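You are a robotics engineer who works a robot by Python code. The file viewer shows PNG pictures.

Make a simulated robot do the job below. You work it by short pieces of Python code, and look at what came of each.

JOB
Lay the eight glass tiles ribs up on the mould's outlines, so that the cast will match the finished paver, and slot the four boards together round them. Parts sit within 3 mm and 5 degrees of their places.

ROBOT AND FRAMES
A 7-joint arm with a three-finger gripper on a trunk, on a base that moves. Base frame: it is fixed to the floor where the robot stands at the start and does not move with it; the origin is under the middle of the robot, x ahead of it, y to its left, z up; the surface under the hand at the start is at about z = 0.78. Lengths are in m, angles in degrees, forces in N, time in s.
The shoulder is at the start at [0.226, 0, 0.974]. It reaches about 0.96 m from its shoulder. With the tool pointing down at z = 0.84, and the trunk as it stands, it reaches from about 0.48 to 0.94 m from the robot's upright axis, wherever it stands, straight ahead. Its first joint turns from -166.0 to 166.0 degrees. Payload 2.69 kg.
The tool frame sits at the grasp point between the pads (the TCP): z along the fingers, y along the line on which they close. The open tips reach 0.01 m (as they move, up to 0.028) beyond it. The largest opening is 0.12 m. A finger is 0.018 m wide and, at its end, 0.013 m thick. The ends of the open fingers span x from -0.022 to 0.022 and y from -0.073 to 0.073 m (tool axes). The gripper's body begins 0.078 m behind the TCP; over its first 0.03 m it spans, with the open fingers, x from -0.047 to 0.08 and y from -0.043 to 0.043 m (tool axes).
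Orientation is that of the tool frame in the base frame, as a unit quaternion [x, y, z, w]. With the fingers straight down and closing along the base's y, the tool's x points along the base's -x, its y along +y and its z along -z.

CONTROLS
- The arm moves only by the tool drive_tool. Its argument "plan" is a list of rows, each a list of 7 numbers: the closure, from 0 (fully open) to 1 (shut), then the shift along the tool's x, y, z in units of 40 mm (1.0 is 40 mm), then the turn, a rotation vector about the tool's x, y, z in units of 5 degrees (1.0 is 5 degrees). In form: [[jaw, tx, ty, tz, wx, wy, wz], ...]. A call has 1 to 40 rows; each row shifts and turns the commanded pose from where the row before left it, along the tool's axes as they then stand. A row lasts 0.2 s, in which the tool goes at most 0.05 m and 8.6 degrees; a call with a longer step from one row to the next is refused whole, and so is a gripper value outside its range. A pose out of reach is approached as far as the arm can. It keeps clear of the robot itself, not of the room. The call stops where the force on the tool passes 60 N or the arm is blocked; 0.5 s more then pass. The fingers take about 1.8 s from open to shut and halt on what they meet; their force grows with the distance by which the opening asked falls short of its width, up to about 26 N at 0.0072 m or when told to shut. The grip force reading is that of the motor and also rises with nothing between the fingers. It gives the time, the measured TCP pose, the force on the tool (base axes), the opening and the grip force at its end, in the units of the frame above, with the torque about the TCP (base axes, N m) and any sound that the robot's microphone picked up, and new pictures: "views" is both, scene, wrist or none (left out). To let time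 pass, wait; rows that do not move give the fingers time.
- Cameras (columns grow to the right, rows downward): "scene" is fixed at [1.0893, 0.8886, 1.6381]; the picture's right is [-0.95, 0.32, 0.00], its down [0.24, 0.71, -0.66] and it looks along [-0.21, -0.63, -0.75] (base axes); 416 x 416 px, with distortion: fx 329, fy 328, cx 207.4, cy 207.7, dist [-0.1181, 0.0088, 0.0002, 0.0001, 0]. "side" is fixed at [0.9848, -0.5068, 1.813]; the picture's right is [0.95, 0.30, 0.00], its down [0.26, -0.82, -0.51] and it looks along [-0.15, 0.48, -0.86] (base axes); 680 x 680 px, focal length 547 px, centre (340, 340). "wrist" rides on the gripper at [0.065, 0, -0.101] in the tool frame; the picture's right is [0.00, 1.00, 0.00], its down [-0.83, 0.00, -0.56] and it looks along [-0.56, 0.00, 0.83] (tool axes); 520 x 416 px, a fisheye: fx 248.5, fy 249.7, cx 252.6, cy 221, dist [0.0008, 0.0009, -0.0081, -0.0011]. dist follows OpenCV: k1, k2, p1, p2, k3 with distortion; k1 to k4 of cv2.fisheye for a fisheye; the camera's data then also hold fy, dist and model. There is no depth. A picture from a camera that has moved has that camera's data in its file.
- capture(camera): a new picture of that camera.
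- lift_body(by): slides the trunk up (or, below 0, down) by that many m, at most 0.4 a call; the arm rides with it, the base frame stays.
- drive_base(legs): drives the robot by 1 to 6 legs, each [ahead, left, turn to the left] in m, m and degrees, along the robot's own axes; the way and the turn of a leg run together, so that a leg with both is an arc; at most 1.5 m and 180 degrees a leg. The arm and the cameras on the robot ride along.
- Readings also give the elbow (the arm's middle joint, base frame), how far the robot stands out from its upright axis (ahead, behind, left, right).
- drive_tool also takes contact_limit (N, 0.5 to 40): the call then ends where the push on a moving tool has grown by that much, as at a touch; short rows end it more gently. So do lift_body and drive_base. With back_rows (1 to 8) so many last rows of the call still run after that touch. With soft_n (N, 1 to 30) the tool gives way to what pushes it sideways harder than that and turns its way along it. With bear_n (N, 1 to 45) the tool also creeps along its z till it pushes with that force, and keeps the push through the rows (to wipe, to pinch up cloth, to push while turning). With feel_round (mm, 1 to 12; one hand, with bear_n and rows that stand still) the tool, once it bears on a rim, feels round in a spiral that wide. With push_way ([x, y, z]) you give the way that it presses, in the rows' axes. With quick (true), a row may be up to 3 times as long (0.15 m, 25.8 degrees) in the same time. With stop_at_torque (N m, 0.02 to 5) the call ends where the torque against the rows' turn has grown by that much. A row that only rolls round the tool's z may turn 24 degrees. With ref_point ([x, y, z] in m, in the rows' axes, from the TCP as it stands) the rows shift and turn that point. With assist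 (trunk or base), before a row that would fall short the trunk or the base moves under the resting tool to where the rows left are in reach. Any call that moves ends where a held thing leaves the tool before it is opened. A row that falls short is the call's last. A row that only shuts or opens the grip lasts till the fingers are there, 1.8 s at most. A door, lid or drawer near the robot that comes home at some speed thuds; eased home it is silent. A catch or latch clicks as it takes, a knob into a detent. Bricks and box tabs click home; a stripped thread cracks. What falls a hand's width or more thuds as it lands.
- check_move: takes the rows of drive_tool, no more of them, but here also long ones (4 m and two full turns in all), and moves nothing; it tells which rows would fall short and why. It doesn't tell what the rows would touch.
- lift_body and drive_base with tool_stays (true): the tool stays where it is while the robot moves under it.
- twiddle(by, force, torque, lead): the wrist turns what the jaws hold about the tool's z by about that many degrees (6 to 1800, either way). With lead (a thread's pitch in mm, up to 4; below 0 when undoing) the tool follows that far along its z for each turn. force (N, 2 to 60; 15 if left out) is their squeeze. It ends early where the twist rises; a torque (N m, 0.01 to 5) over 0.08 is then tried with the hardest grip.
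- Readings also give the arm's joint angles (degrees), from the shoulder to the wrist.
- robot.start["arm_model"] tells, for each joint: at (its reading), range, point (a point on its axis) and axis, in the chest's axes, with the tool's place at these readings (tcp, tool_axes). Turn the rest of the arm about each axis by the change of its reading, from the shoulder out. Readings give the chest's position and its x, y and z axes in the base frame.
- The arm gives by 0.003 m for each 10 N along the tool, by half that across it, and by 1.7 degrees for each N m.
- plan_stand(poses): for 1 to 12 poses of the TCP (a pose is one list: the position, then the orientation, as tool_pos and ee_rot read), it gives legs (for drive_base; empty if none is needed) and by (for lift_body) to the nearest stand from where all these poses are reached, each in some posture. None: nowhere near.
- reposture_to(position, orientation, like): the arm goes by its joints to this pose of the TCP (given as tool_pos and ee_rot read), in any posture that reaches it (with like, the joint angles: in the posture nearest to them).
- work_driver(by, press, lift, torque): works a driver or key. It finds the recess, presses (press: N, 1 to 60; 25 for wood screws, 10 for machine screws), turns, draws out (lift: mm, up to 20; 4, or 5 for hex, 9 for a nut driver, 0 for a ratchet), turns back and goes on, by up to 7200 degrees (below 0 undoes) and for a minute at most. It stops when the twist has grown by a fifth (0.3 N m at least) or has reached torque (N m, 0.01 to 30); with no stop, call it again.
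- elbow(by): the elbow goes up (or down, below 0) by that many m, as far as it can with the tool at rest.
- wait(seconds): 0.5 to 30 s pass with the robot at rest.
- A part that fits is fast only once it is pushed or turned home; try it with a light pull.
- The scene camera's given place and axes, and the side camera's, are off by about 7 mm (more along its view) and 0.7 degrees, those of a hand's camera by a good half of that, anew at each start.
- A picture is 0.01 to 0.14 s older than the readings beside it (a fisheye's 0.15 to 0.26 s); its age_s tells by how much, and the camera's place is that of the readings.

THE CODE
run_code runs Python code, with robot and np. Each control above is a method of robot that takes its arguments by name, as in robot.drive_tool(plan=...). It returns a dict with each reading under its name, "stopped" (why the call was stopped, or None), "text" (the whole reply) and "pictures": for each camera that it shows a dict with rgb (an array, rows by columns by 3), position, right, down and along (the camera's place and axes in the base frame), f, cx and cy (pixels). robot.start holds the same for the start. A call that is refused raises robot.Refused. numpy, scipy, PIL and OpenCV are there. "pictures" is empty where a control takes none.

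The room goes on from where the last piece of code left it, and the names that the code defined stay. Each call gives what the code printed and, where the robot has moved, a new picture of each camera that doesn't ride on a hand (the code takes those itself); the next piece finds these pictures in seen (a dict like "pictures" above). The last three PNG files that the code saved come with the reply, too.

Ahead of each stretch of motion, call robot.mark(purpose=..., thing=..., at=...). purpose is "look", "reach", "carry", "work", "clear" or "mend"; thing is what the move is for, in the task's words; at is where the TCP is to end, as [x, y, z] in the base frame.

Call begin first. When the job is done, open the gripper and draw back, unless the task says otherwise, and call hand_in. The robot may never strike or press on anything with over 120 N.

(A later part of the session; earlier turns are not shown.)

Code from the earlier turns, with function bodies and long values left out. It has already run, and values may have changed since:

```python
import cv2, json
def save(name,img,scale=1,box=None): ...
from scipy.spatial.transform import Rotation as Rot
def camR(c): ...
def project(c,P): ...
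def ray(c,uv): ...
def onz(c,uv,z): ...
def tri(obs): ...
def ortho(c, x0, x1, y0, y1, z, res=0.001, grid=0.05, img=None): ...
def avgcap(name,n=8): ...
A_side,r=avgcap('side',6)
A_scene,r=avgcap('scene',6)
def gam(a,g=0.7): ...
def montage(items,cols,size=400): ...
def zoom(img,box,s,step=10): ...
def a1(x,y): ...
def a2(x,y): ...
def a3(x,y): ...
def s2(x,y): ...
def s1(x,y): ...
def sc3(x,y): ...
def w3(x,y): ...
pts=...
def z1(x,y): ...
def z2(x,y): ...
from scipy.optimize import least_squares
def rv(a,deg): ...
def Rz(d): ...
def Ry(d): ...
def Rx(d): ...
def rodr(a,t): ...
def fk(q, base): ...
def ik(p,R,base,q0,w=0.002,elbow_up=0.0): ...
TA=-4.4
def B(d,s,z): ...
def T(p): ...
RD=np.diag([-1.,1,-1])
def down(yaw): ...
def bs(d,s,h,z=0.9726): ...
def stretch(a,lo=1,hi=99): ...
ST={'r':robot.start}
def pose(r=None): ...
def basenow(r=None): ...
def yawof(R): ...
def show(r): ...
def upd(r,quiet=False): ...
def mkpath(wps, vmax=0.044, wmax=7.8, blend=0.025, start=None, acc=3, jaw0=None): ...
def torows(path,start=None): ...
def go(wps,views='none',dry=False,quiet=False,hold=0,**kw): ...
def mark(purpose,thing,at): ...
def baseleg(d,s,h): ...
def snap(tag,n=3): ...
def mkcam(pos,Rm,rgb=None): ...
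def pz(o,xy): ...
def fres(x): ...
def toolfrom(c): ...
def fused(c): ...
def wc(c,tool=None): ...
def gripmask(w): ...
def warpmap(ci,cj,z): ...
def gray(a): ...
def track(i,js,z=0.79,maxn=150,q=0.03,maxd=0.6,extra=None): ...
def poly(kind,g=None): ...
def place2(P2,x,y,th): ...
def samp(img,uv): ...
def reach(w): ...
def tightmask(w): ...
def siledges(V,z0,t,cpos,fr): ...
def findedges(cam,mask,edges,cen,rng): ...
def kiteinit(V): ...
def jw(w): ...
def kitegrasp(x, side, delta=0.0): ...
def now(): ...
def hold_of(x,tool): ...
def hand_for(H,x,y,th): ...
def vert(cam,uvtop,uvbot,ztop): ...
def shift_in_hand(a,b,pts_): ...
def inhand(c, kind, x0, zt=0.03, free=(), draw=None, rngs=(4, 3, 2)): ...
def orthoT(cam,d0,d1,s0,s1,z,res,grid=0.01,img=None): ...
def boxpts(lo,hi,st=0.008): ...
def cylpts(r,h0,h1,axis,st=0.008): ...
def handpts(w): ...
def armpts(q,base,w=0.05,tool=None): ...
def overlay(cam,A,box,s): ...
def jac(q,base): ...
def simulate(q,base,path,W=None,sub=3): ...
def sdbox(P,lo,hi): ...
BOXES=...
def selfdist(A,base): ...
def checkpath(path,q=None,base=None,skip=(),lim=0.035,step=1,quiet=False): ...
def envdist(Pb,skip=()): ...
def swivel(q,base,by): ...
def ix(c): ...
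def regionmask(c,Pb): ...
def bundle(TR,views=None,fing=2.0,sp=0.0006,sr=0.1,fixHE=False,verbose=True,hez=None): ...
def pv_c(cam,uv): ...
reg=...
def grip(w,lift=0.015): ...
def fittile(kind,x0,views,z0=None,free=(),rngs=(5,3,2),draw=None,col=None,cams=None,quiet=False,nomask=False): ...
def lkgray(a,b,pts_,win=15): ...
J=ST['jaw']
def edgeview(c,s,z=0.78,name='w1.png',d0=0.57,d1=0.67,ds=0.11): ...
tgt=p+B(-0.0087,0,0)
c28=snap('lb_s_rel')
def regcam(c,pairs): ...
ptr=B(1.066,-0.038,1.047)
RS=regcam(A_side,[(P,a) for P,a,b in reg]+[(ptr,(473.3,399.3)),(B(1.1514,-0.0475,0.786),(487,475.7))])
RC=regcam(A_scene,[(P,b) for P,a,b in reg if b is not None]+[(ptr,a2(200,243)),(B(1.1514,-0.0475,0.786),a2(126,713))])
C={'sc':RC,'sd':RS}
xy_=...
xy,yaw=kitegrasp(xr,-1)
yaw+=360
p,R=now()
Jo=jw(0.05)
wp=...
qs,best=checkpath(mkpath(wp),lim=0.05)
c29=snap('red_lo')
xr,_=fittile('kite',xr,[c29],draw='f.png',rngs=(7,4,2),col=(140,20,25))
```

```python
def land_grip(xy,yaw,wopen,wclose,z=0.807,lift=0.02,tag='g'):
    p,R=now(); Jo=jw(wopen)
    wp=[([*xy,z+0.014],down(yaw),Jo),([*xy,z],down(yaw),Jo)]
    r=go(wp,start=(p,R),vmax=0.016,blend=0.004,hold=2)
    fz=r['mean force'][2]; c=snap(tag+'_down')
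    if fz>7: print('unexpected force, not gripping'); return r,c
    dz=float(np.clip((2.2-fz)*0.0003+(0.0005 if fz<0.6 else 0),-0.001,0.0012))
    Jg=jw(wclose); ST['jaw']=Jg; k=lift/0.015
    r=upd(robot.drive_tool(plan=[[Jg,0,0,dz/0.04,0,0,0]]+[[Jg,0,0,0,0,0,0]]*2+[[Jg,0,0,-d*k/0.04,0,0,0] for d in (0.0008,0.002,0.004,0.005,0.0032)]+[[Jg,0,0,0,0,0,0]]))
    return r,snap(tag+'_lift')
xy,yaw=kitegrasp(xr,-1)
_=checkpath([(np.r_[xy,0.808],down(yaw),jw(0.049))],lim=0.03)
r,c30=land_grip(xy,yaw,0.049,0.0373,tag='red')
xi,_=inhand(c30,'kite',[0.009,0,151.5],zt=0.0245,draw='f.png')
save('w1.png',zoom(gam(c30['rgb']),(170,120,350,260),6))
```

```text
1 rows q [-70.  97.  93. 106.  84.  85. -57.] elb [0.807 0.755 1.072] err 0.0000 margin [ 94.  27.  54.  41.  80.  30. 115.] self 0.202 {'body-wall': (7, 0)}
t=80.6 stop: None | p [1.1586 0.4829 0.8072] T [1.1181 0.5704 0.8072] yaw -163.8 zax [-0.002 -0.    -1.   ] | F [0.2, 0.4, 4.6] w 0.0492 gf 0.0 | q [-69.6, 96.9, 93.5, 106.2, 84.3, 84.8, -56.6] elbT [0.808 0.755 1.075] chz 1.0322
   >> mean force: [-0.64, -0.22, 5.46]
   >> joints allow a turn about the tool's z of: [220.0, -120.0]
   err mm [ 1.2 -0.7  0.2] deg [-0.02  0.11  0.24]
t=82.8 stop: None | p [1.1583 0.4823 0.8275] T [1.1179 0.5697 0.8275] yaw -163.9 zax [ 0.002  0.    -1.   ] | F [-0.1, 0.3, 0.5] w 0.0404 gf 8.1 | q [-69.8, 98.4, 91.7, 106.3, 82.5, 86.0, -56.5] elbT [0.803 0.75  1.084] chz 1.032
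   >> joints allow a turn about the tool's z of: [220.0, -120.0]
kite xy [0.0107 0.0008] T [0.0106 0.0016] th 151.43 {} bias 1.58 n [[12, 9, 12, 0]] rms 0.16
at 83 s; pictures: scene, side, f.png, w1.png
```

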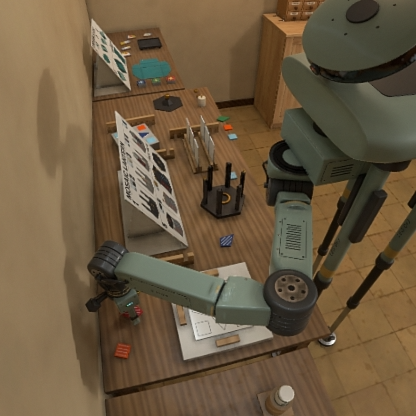

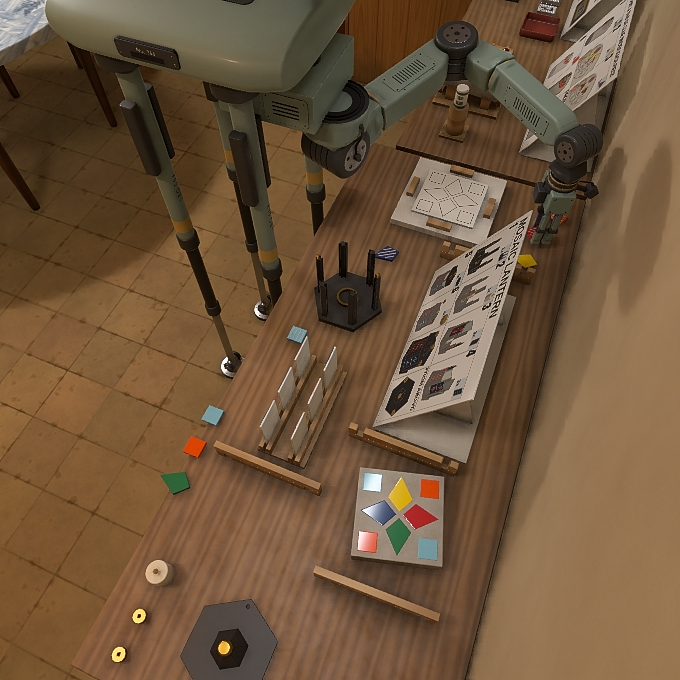

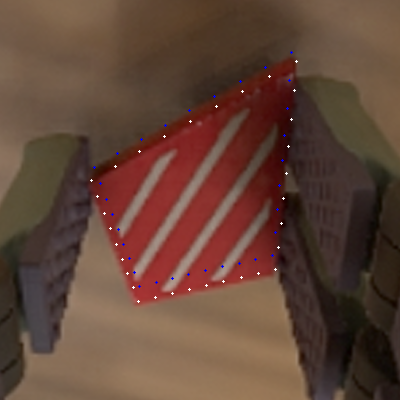

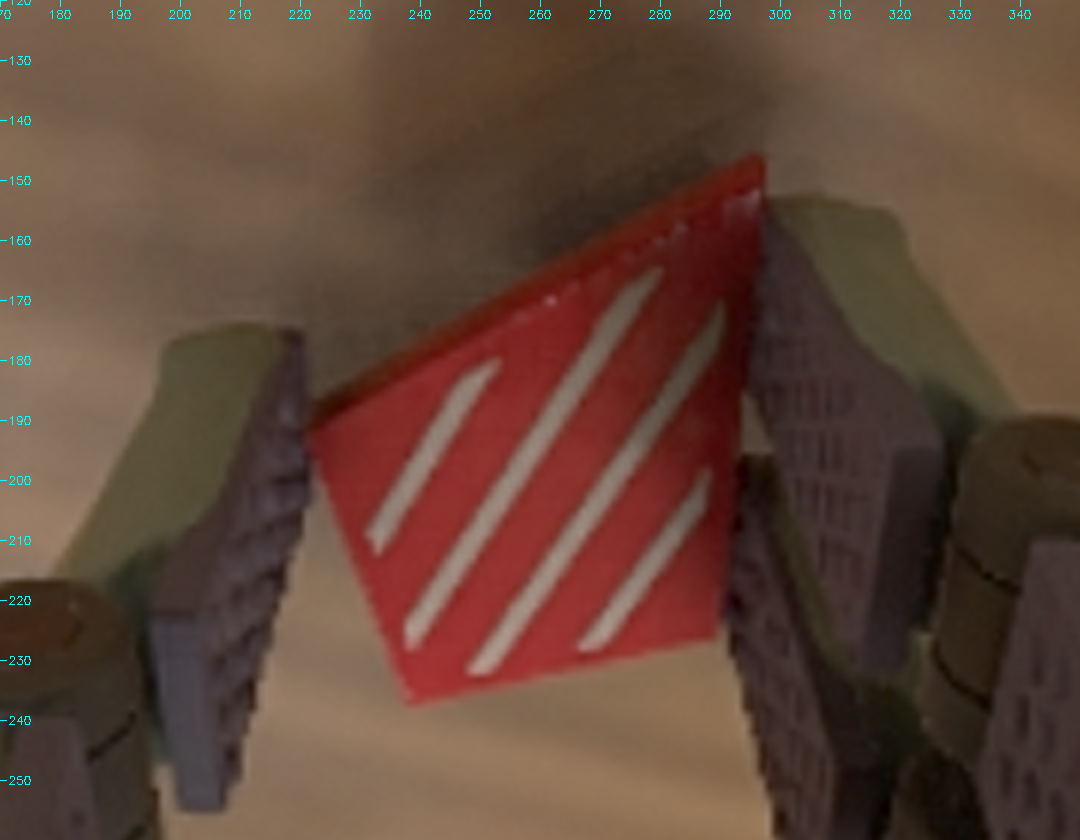

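```python
def H_from(xi): return dict(off=np.array([xi[0],xi[1],0]),dth=xi[2])
H=H_from(xi); J=ST['jaw']
tg=B(0.911,0.604,0); xy,yaw=hand_for(H,tg[0],tg[1],TA); p,R=now()
wp=[(p+[0,0,0.045],R,J),([*xy,0.875],down(yaw),J),([*xy,0.852],down(yaw),J)]; pk=dict(vmax=0.035,acc=3,blend=0.015)
_=checkpath(mkpath(wp,**pk),lim=0.03)
mark('carry','red kite tile',[*xy,0.831])
r=go(wp,start=(p,R),hold=2,**pk)
c31=snap('red_hover')
save('w1.png',gam(c31['rgb']),2)
cam=wc(c31); save('w2.png',orthoT(cam,0.75,1.02,0.47,0.74,0.803,0.00025,0.02))
```

```text
10 rows q [-103.  100.   83.  137.   78.   87.  -63.] elb [0.604 0.785 1.099] err 0.0000 margin [ 61.  22.  56.  10.  83.  26. 109.] self 0.116 {'body-wall': (6, 0), 'fing-mould': (21, 9)}
t=85.4 stop: None | p [0.9656 0.5378 0.8513] T [0.9215 0.6103 0.8513] yaw -155.9 zax [-0.005  0.005 -1.   ] | F [-0.1, 0.0, -0.7] w 0.0404 gf 7.5 | q [-102.9, 99.7, 83.0, 136.7, 78.3, 88.1, -62.7] elbT [0.604 0.785 1.095] chz 1.0289
   >> mean force: [0.18, -0.13, -0.66]
   >> joints allow a turn about the tool's z of: [230.0, -110.0]
   err mm [ 1.5  0.4 -0.7] deg [ 0.29  0.3  -0.04]
at 85 s; pictures: scene, side, w1.png, w2.png
```

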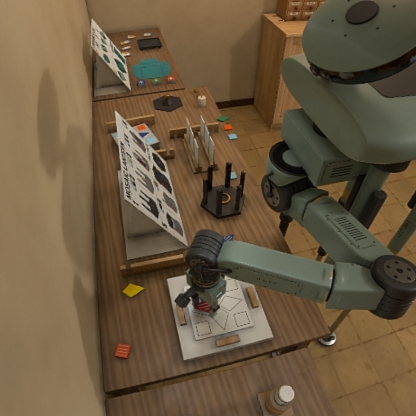

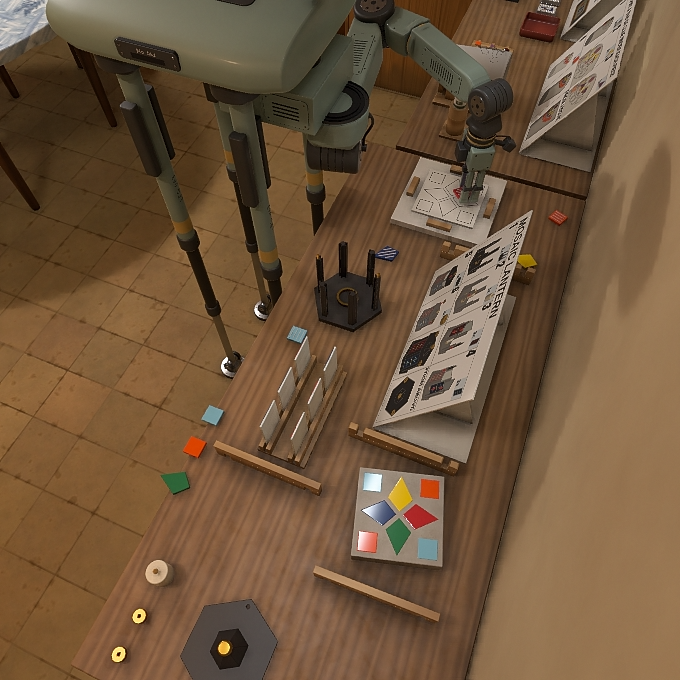

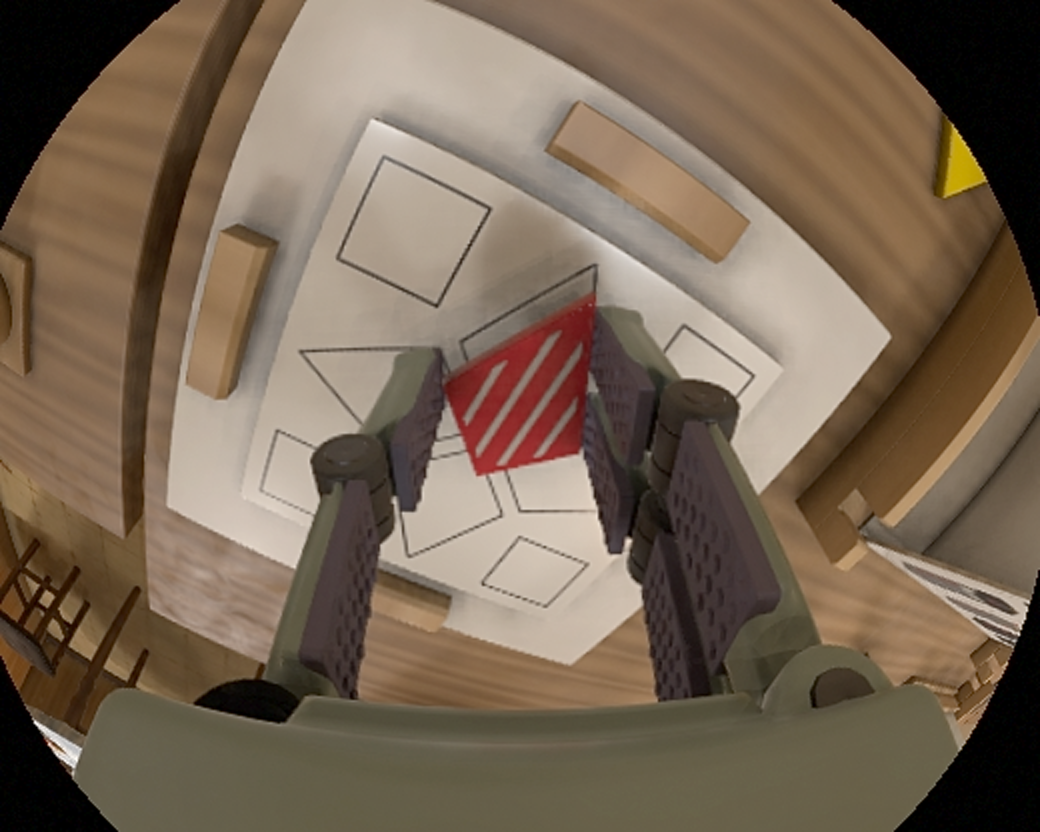

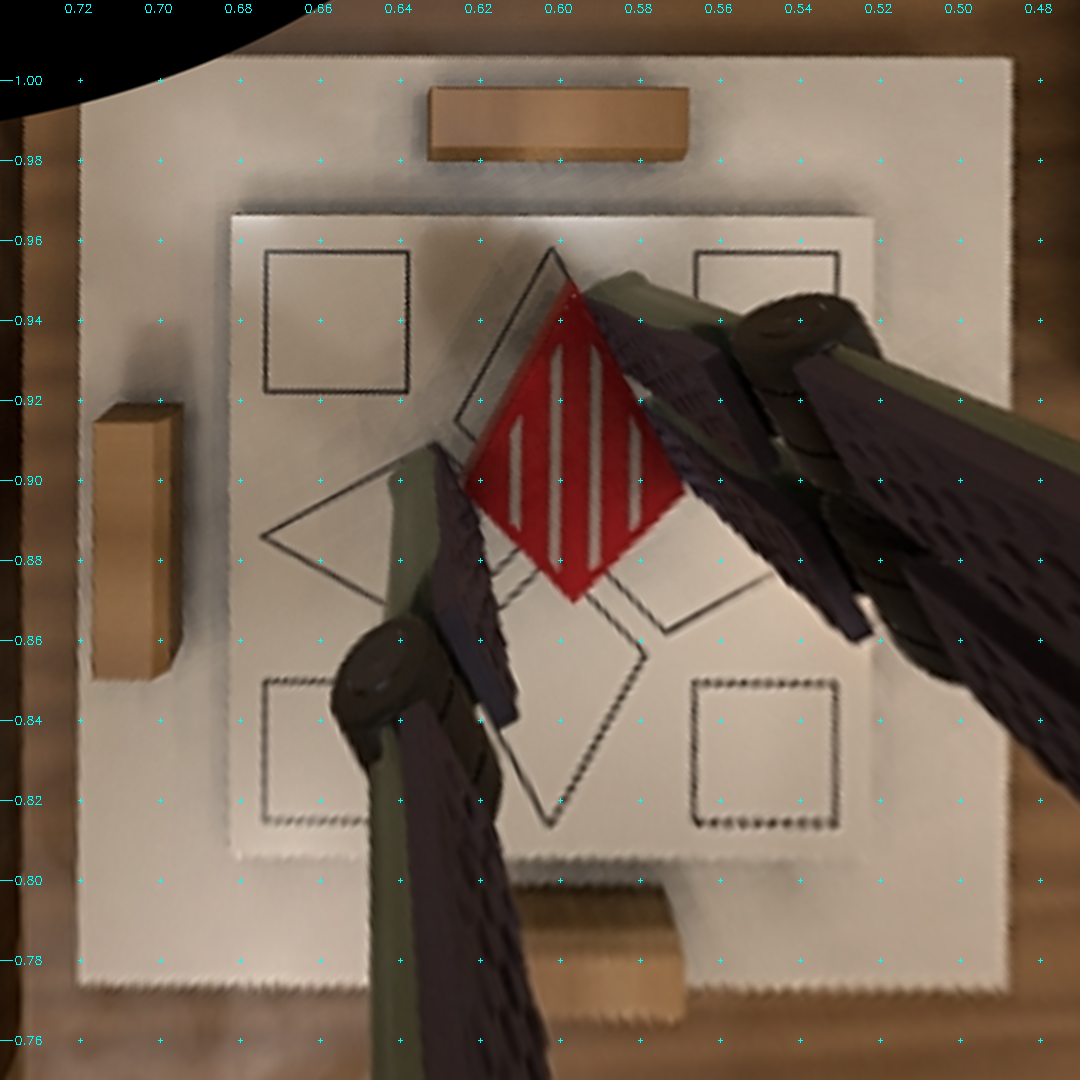

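```python
MG=dict(c=0.0536,hs=0.0178,i=0.0047,m=0.0285,w=0.0238,T=0.0723)
def mlines(g,skip=()):
    L=[]
    for k in range(4):
        K=place2(np.array([[g['T'],0],[g['m'],g['w']],[g['i'],0],[g['m'],-g['w']]]),0,0,90*k)
        S=place2(np.array([[1,1],[-1,1],[-1,-1],[1,-1]])*g['hs']+g['c'],0,0,90*k)
        for nm,V in (('k%d'%k,K),('s%d'%k,S)):
            if nm in skip: continue
            L+=[(V[i],V[(i+1)%4]) for i in range(4)]
    fr=np.linspace(0.12,0.88,9)
    return np.vstack([a+fr[:,None]*(b-a) for a,b in L]),np.vstack([np.tile((b-a)/np.linalg.norm(b-a),(9,1)) for a,b in L])
MOULD=np.array([*B(0.886,0.602,0)[:2],TA,0.803,0,0])
def mpts(x,P2):
    R=Rz(x[2])@Rx(x[4])@Ry(x[5]); return np.c_[P2,np.zeros(len(P2))]@R.T+[x[0],x[1],x[3]]
def fitmould(v,x0=None,free=(),skip=(),fixz=False,rngs=(5,3,2),draw=None,cam=None,quiet=False):
    cam=cam or wc(v); mask=tightmask(v['w']); x0=MOULD if x0 is None else x0; x=np.r_[x0,[MG[k] for k in free]]; xi=x.copy(); img=cam['rgb']
    def geo(x):
        g=dict(MG); g.update(zip(free,x[6:])); return g
    for rng in rngs:
        P2,E2=mlines(geo(x),skip); uv=project(cam,mpts(x,P2)); tg=project(cam,mpts(x,P2+E2*1e-4))-uv; tg/=np.linalg.norm(tg,axis=1,keepdims=True); nn=np.c_[tg[:,1],-tg[:,0]]
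        o=np.arange(-rng-2,rng+2.01,0.25); ob=[]
        for k in range(len(uv)):
            L=uv[k]+o[:,None]*nn[k]
            if L.min()<1 or L[:,0].max()>518 or L[:,1].max()>414 or not mask[np.round(L[:,1]).astype(int),np.round(L[:,0]).astype(int)].all(): continue
            c=(samp(img,L)+samp(img,L+tg[k])+samp(img,L-tg[k]))/3; y=c.mean(1)
            rid=np.minimum(y[:-16],y[16:])-y[8:-8]; j=np.argmax(rid-0.4*np.abs(o[8:-8]))
            sides=c[[j,j+16]]; ch=sides/sides.sum(1,keepdims=True)
            if rid[j]<0.1*y[j] or np.abs(ch-[0.37,0.335,0.295]).max()>0.04: continue
            wv=np.clip(min(y[j],y[j+16])-y[j:j+17],0,None)**1.5; ob.append((k,uv[k]+nn[k]*(wv*o[j:j+17]).sum()/wv.sum(),nn[k]))
        kk=np.array([b[0] for b in ob]); U=np.array([b[1] for b in ob]); N=np.array([b[2] for b in ob])
        def f(x):
            P2,_=mlines(geo(x),skip); return np.r_[((project(cam,mpts(x,P2[kk]))-U)*N).sum(1),(x[3]-xi[3])/(1e-5 if fixz else 0.01),x[4:6]/0.6]
        s=least_squares(f,x,loss='soft_l1',f_scale=0.3,x_scale=np.r_[1e-3,1e-3,1,1e-3,1,1,[1e-3]*len(free)]); x=s.x
    if not quiet: print('mould T',T([x[0],x[1],x[3]]),'th %.2f'%x[2],'tilt',x[4:6].round(2),'n',len(kk),'rms %.2f'%np.sqrt(np.mean(s.fun[:-3]**2)),{k:round(float(geo(x)[k]),5) for k in free})
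    if draw:
        im=zoom(gam(img),(0,0,520,416),2.5,0)
        for q in U: cv2.circle(im,(int(round(q[0]*2.5)),int(round(q[1]*2.5))),2,(0,255,0),-1)
        save(draw,im)
    return x[:6],geo(x)
xm,gm=fitmould(c31,free=('c','hs','i','m','w','T'),fixz=True,draw='f.png')
MG.update(gm)
xi2,_=inhand(c31,'kite',xi,zt=0.0245)
```

```text
mould T [0.8858 0.6025 0.803 ] th -4.59 tilt [-0.02  0.06] n 135 rms 0.16 {'c': 0.05369, 'hs': 0.0176, 'i': 0.00523, 'm': 0.0289, 'w': 0.02379, 'T': 0.07236}
kite xy [0.0112 0.0005] T [0.0111 0.0014] th 152.19 {} bias 0.78 n [[12, 9, 12, 0]] rms 0.69
at 85 s; pictures: f.png
```

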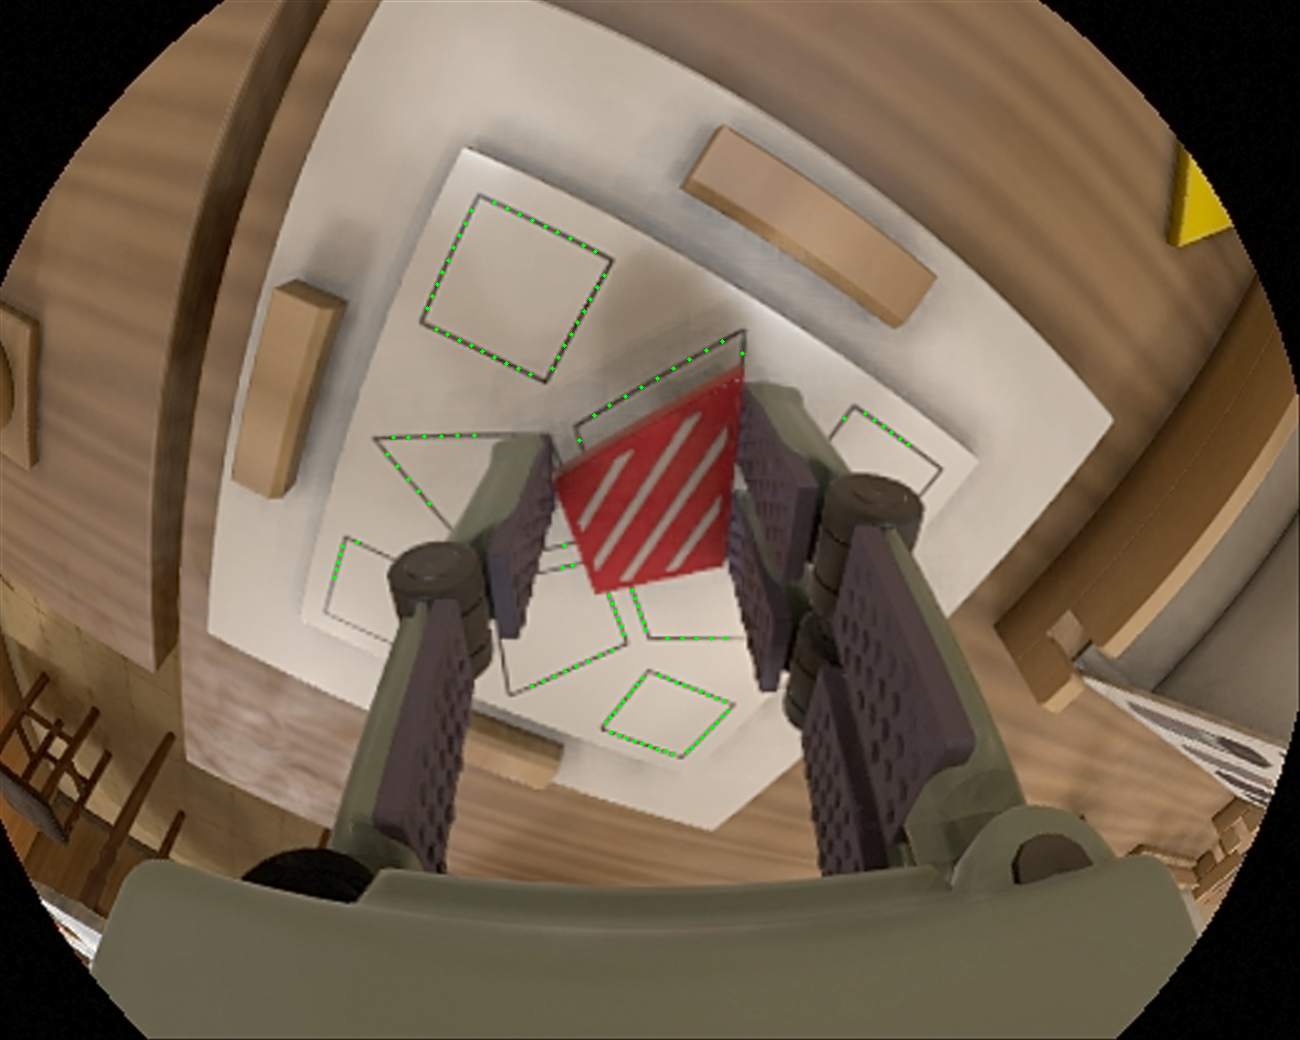

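```python
MOULD=xm.copy(); KM=0.029
def slot(xm,name):
    k=int(name[1]); P=place2(np.array([[KM,0]] if name[0]=='k' else [[MG['c'],MG['c']]]),0,0,90*k)
    return np.r_[place2(P,*xm[:3])[0],xm[2]+90*k]
xi=(xi+xi2)/2; H=H_from(xi)
sl=slot(xm,'k0'); xy,yaw=hand_for(H,*sl); print(T([*xy,0]),yaw)
r=go([([*xy,0.8335],down(yaw),J)],start=now(),vmax=0.009,hold=2)
c32=snap('red_low')
def slot_err(c,H,name,radial=0.0,**kw):
    xm,_=fitmould(c,**kw); sl=slot(xm,name); p,R=fused(c); y=yawof(R)
    sl[:2]+=radial*np.array([np.cos(np.radians(sl[2])),np.sin(np.radians(sl[2]))])
    # tile centre in the world, at its depth below the tool
    t=p+R@RD@np.r_[H['off'][:2],-0.025]; per=360 if name[0]=='k' else 90
    dth=(sl[2]-(y+H['dth'])+per/2)%per-per/2
    print('to go mm',(T([*(sl[:2]-t[:2]),0])*1000)[:2].round(2),'deg %.2f'%dth,'gap mm %.1f'%((p[2]-0.028-xm[3])*1000))
    return sl[:2]-t[:2],dth,xm
dxy,dth,xm2=slot_err(c32,H,'k0')
save('w1.png',zoom(gam(c32['rgb']),(150,90,370,280),5))
```

```text
[0.9241 0.6081 0.    ] -156.39471466627975
t=86.9 stop: None | p [0.9678 0.5356 0.8341] T [0.9239 0.6083 0.8341] yaw -156.5 zax [ 0.004 -0.001 -1.   ] | F [-0.2, 0.1, -0.6] w 0.0404 gf 8.4 | q [-102.4, 98.5, 85.7, 137.4, 81.2, 86.5, -63.0] elbT [0.606 0.786 1.087] chz 1.0289
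   >> mean force: [-0.17, 0.03, -0.32]
   >> joints allow a turn about the tool's z of: [230.0, -110.0]
   err mm [-0.2  0.2  0.6] deg [-0.07 -0.25 -0.06]
mould T [0.8857 0.6029 0.8028] th -4.67 tilt [-0.07 -0.04] n 134 rms 0.15 {}
to go mm [-0.03 -0.16] deg -0.05 gap mm 3.7
at 87 s; pictures: scene, side, w1.png
```

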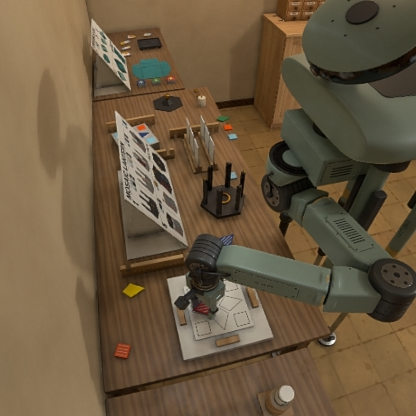

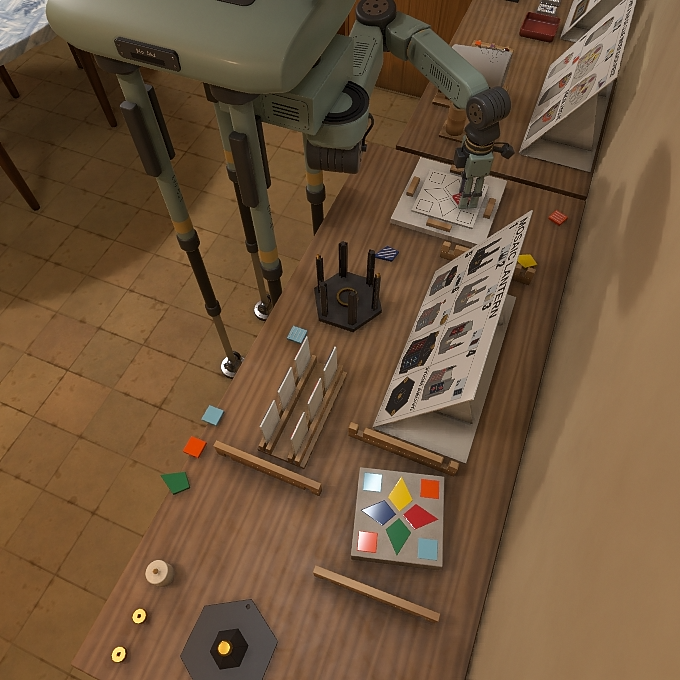

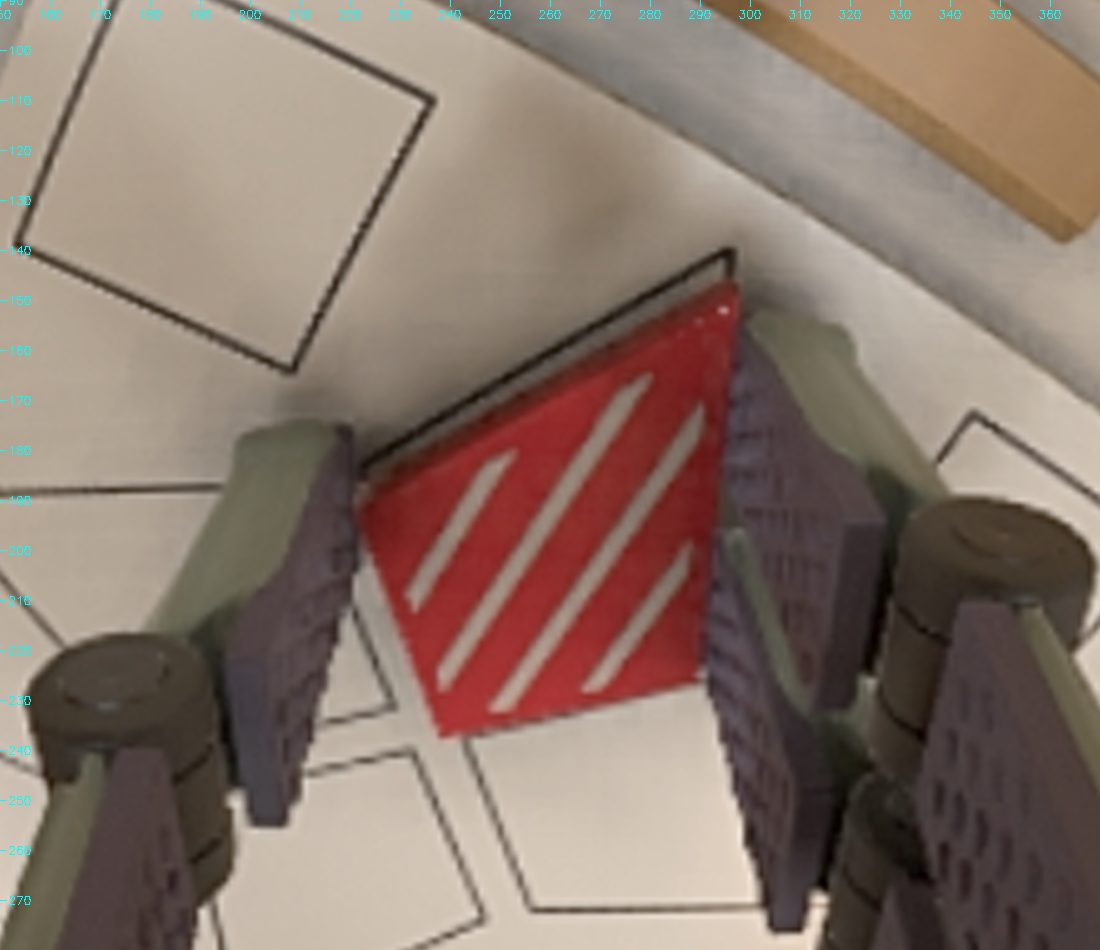

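```python
def setdown(dxy,dth,gap,wopen,tag):
    p,R=now(); J=ST['jaw']
    r=go([(p+np.r_[dxy,-gap*0.5],Rz(dth)@R,J),(p+np.r_[dxy,-gap],Rz(dth)@R,J)],start=(p,R),vmax=0.004,acc=1,blend=0,hold=2)
    c=snap(tag+'_set'); return r,c
def release(wopen):
    Jo=jw(wopen); ST['jaw']=Jo
    return upd(robot.drive_tool(plan=[[Jo,0,0,0,0,0,0]]*2),True)
r,c33=setdown(dxy,dth,0.0039,0.047,'red')
_=slot_err(c33,H,'k0')
save('w1.png',zoom(gam(c33['rgb']),(150,90,370,280),5))
```

```text
t=87.6 stop: None | p [0.9678 0.5355 0.8341] T [0.9239 0.6082 0.8341] yaw -156.5 zax [ 0.002  0.    -1.   ] | F [-0.4, 0.1, 11.8] w 0.0404 gf 7.8 | q [-102.3, 98.5, 85.8, 137.2, 81.2, 86.5, -63.0] elbT [0.612 0.787 1.087] chz 1.0292
   >> mean force: [-0.35, 0.19, 10.49]
   >> joints allow a turn about the tool's z of: [230.0, -110.0]
   err mm [-0.1 -0.3  3.5] deg [0.06 0.11 0.02]
mould T [0.8856 0.6029 0.803 ] th -4.68 tilt [-0.06  0.03] n 134 rms 0.15 {}
to go mm [-0.03 -0.12] deg -0.05 gap mm 3.5
at 88 s; pictures: scene, side, w1.png
```

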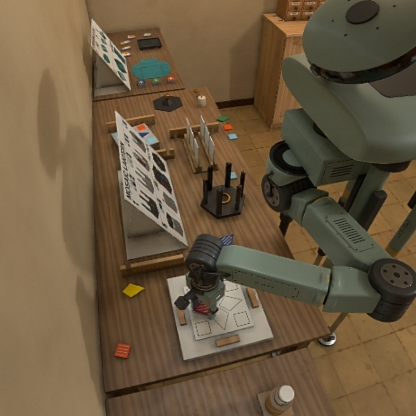

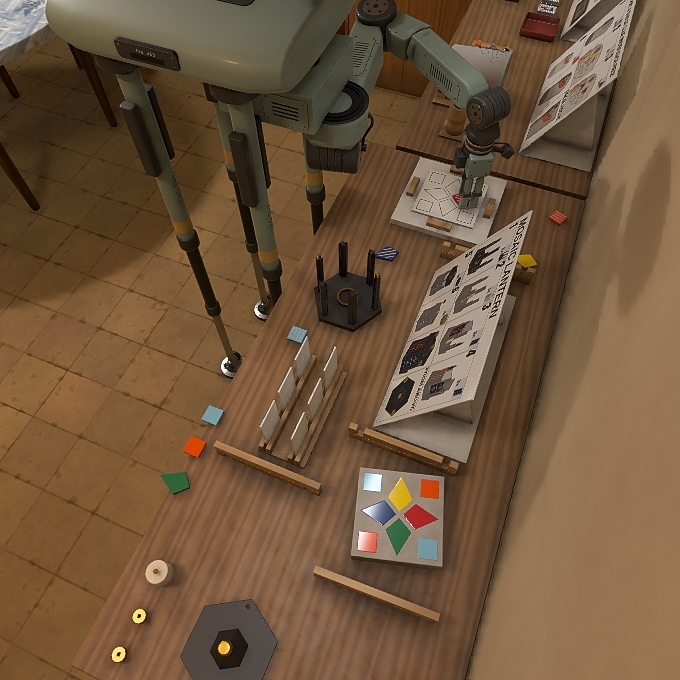

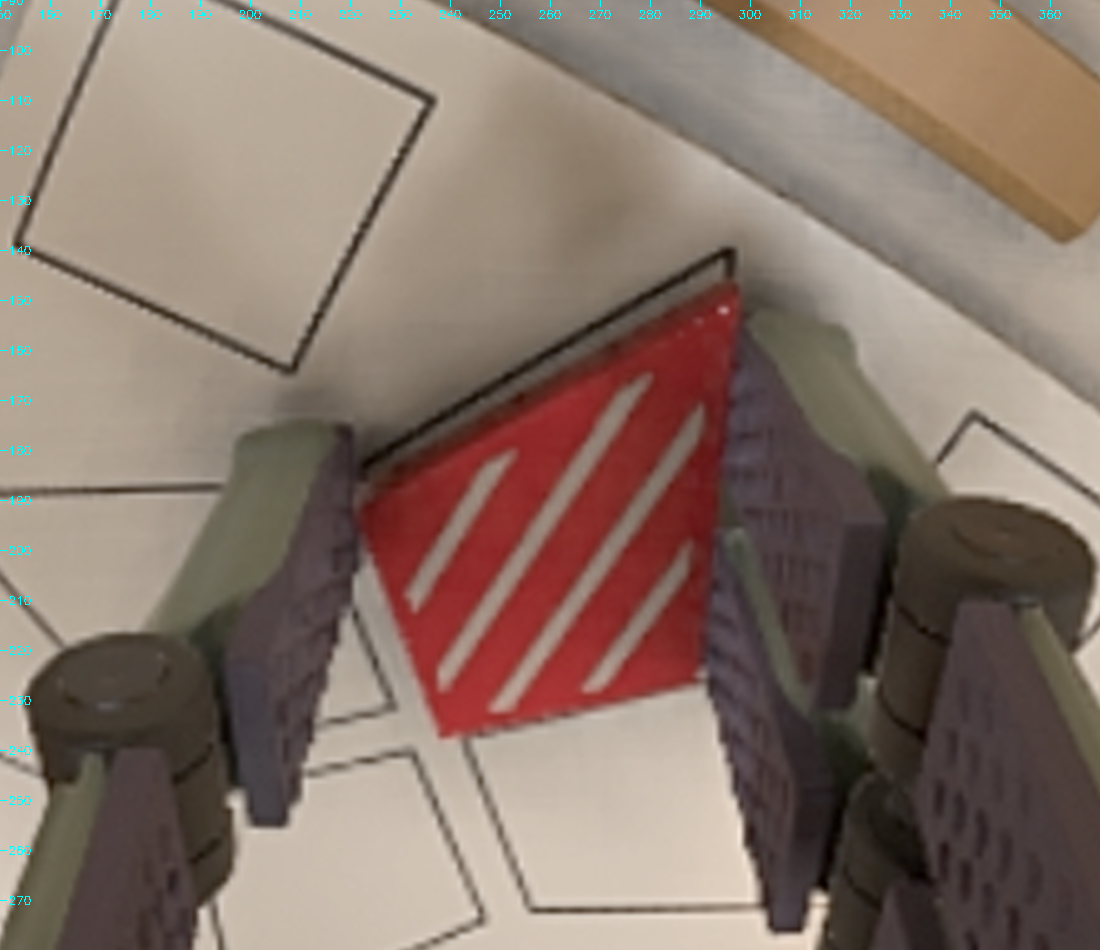

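```python
MOULD[3]=0.8062; MOULD[:2]+=B(0.0022,0.0008,0)[:2]
for k in MG: MG[k]*=0.977
xm,gm=fitmould(c33,free=('c','hs','i','m','w','T'),fixz=True); MG.update(gm); MOULD=xm.copy()
_=fitmould(c31)
KM=MG['m']+0.0001
dxy,dth,_=slot_err(c33,H,'k0')
p,R=now(); v=R.T@np.r_[dxy,0]/0.04
r=upd(robot.drive_tool(plan=[[J,0,0,-0.004/0.04,0,0,0],[J,v[0],v[1],0,0,0,0],[J,0,0,0.0009/0.04,0,0,0],[J,0,0,0,0,0,0],[J,0,0,0,0,0,0]]))
c34=snap('red_set2'); _=slot_err(c34,H,'k0')
save('w1.png',zoom(gam(c34['rgb']),(150,90,370,280),5))
```

```text
mould T [0.8878 0.6038 0.8062] th -4.68 tilt [-0.05  0.02] n 134 rms 0.15 {'c': 0.05239, 'hs': 0.01716, 'i': 0.00501, 'm': 0.0283, 'w': 0.02321, 'T': 0.07053}
mould T [0.8879 0.6034 0.8066] th -4.59 tilt [-0.01  0.05] n 135 rms 0.16 {}
mould T [0.8878 0.6038 0.8062] th -4.68 tilt [-0.05  0.02] n 134 rms 0.15 {}
to go mm [1.6  0.77] deg -0.06 gap mm 0.3
t=88.7 stop: None | p [0.9687 0.5354 0.8338] T [0.9248 0.6081 0.8338] yaw -156.5 zax [ 0.002  0.    -1.   ] | F [-0.9, 0.3, 3.4] w 0.0404 gf 8.4 | q [-102.2, 98.6, 85.8, 137.0, 81.1, 86.5, -62.9] elbT [0.609 0.785 1.089] chz 1.0289
   >> mean force: [-1.07, -0.1, 2.82]
   >> joints allow a turn about the tool's z of: [230.0, -110.0]
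mould T [0.8875 0.6033 0.8057] th -4.69 tilt [-0.13 -0.22] n 124 rms 0.13 {}
to go mm [0.67 0.11] deg -0.10 gap mm 0.2
at 89 s; pictures: scene, side, w1.png
```

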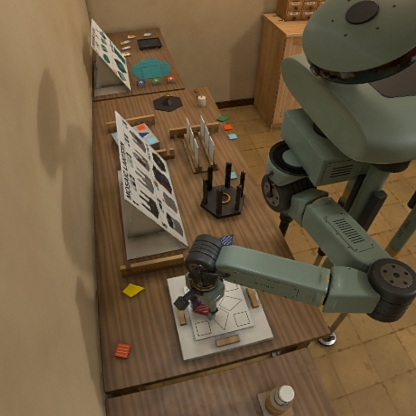

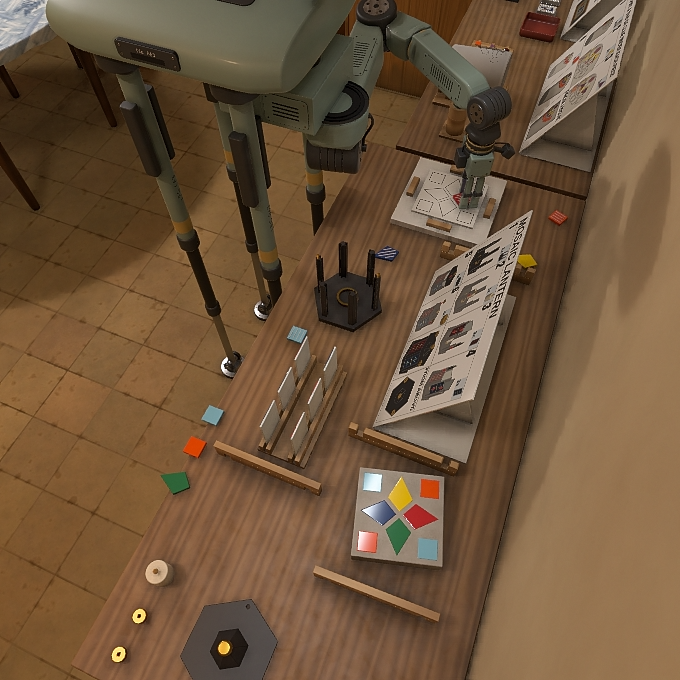

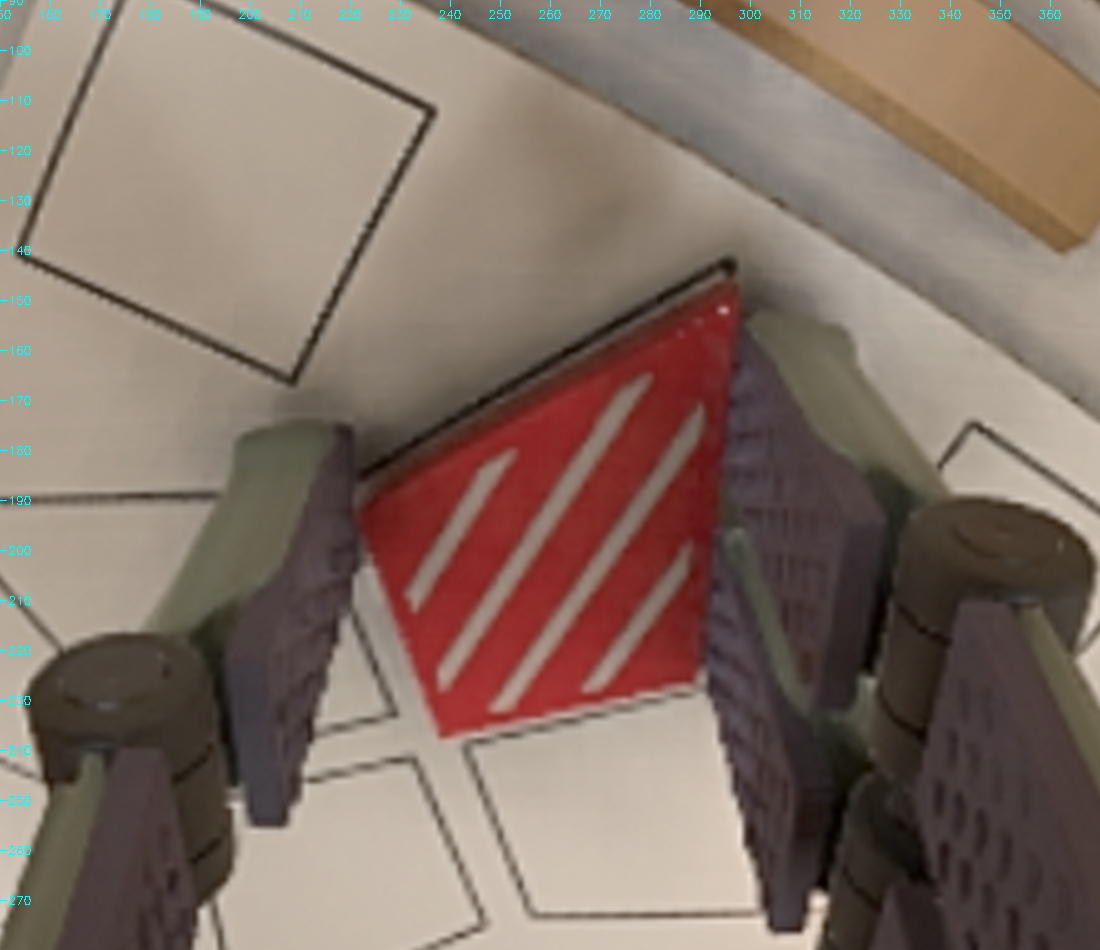

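```python
Jo=jw(0.048); ST['jaw']=Jo
r=upd(robot.drive_tool(plan=[[J,0,0,-0.0007/0.04,0,0,0],[Jo,0,0,0,0,0,0],[Jo,0,0,0,0,0,0]]))
BOXES['mould']=([0.772,0.488,0.78],[1.004,0.72,0.806])
cam=wc(c29); print('b1 corner',T(onz(cam,(437.5,242),0.825)[0]),T(onz(cam,(406,208),0.78)[0]))
xy0=xy_+np.r_[B(0.003,-0.004,0)[:2],0]
for side in (1,-1):
    xy,yaw=kitegrasp(xy0,side); p,R=pose()
    mid=(yaw+204)/2
    wp=[(p+[0,0,0.05],R,Jo),(B(1.02,0.54,0.90),down(mid),Jo),([*xy,0.88],down(yaw),Jo),([*xy,0.808],down(yaw),Jo)]
    print(side,yaw,end=' '); _=checkpath(mkpath(wp,blend=0.015),lim=0.03)
```

```text
t=89.6 stop: None | p [0.9695 0.5355 0.8342] T [0.9256 0.6083 0.8342] yaw -156.3 zax [ 0.    -0.002 -1.   ] | F [-1.1, -1.0, 1.8] w 0.0477 gf 0.1 | q [-102.0, 98.6, 85.9, 136.9, 81.1, 86.5, -63.0] elbT [0.608 0.79  1.084] chz 1.0289
   >> mean force: [-0.25, -0.39, 2.08]
   >> joints allow a turn about the tool's z of: [230.0, -110.0]
b1 corner [1.1307 0.4248 0.825 ] [1.1308 0.435  0.78  ]
1 145.07601848190342 13 rows q [-64.  95.  91. 113.  86.  87. -18.] elb [0.838 0.739 1.057] err 0.0000 margin [ 62.  22.  56.  11.  78.  23. 109.] self 0.117 {'fing-mould': (14, 0), 'fing-b1': (-2, 12), 'body-wall': (25, 12)}
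-1 21.970685722080887 29 rows q [-63.  86.  85. 113.  92.  96. 104.] elb [0.845 0.735 1.008] err 0.0000 margin [62. 23. 62. 11. 72. 14. 68.] self 0.116 {'fing-mould': (14, 0), 'fing-b1': (-3, 28), 'elb-bottle': (26, 28)}
at 90 s; pictures: scene, side
```

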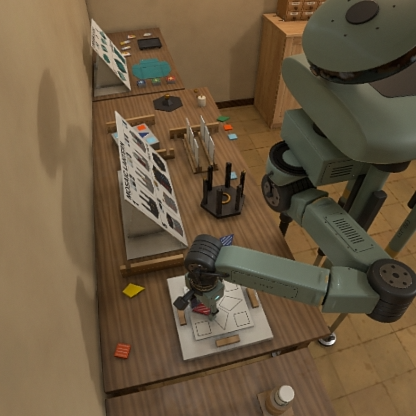

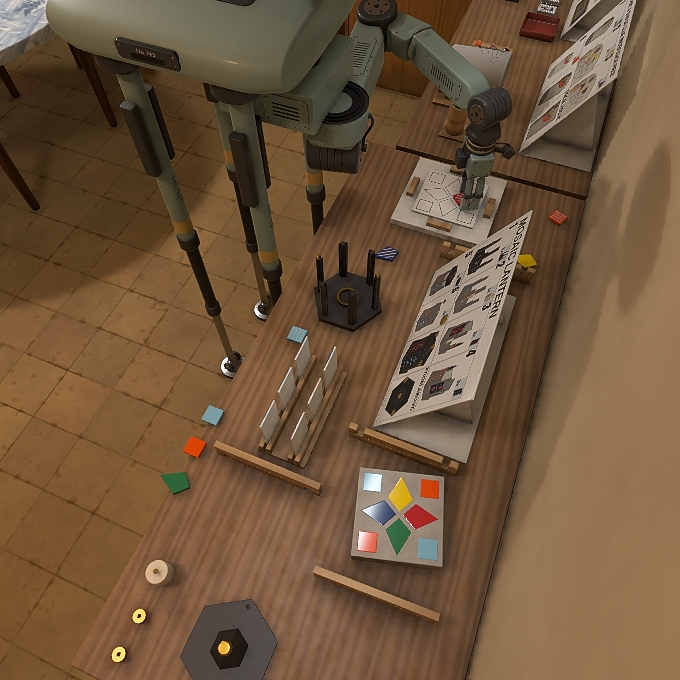

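```python
xy,yaw=kitegrasp(xy0,1); p,R=pose(); Jo=jw(0.047)
wp=[(p+[0,0,0.05],R,jw(0.048)),(B(1.02,0.54,0.895),down(175),Jo),([*xy,0.885],down(yaw),Jo),([*xy,0.865],down(yaw),Jo)]
mark('reach','yellow kite tile',[*xy,0.808])
r=go(wp,blend=0.015,hold=2)
c35=snap('yel_lo')
xyl,_=fittile('kite',xy0,[c35],draw='f.png',rngs=(7,4,2))
save('w1.png',gam(c35['rgb']),2)
cam=wc(c35); cam['rgb']=gam(cam['rgb']); print(T(cam['position']))
save('w2.png',np.hstack([orthoT(cam,0.90,1.18,0.40,0.54,z,0.00025,0.01) for z in (0.78,0.825)]))
```

```text
t=92.5 stop: None | p [1.1368 0.408  0.8653] T [1.1021 0.494  0.8653] yaw 144.7 zax [ 0.002 -0.001 -1.   ] | F [0.0, 0.6, 0.7] w 0.0482 gf 0.1 | q [-64.5, 98.4, 85.1, 111.9, 80.4, 91.3, -17.0] elbT [0.834 0.738 1.085] chz 1.0296
   >> mean force: [0.79, 0.43, -0.25]
   >> joints allow a turn about the tool's z of: [190.0, -160.0]
   err mm [-0.7  0.4  0.3] deg [-0.03 -0.11 -0.35]
kite xy [1.1465 0.4051] T [1.112  0.4919] th 172.80 {} bias 1.69 n [[12, 12, 12, 12]] rms 0.28
[1.1564 0.4645 0.966 ]
at 93 s; pictures: scene, side, f.png, w1.png, w2.png
```

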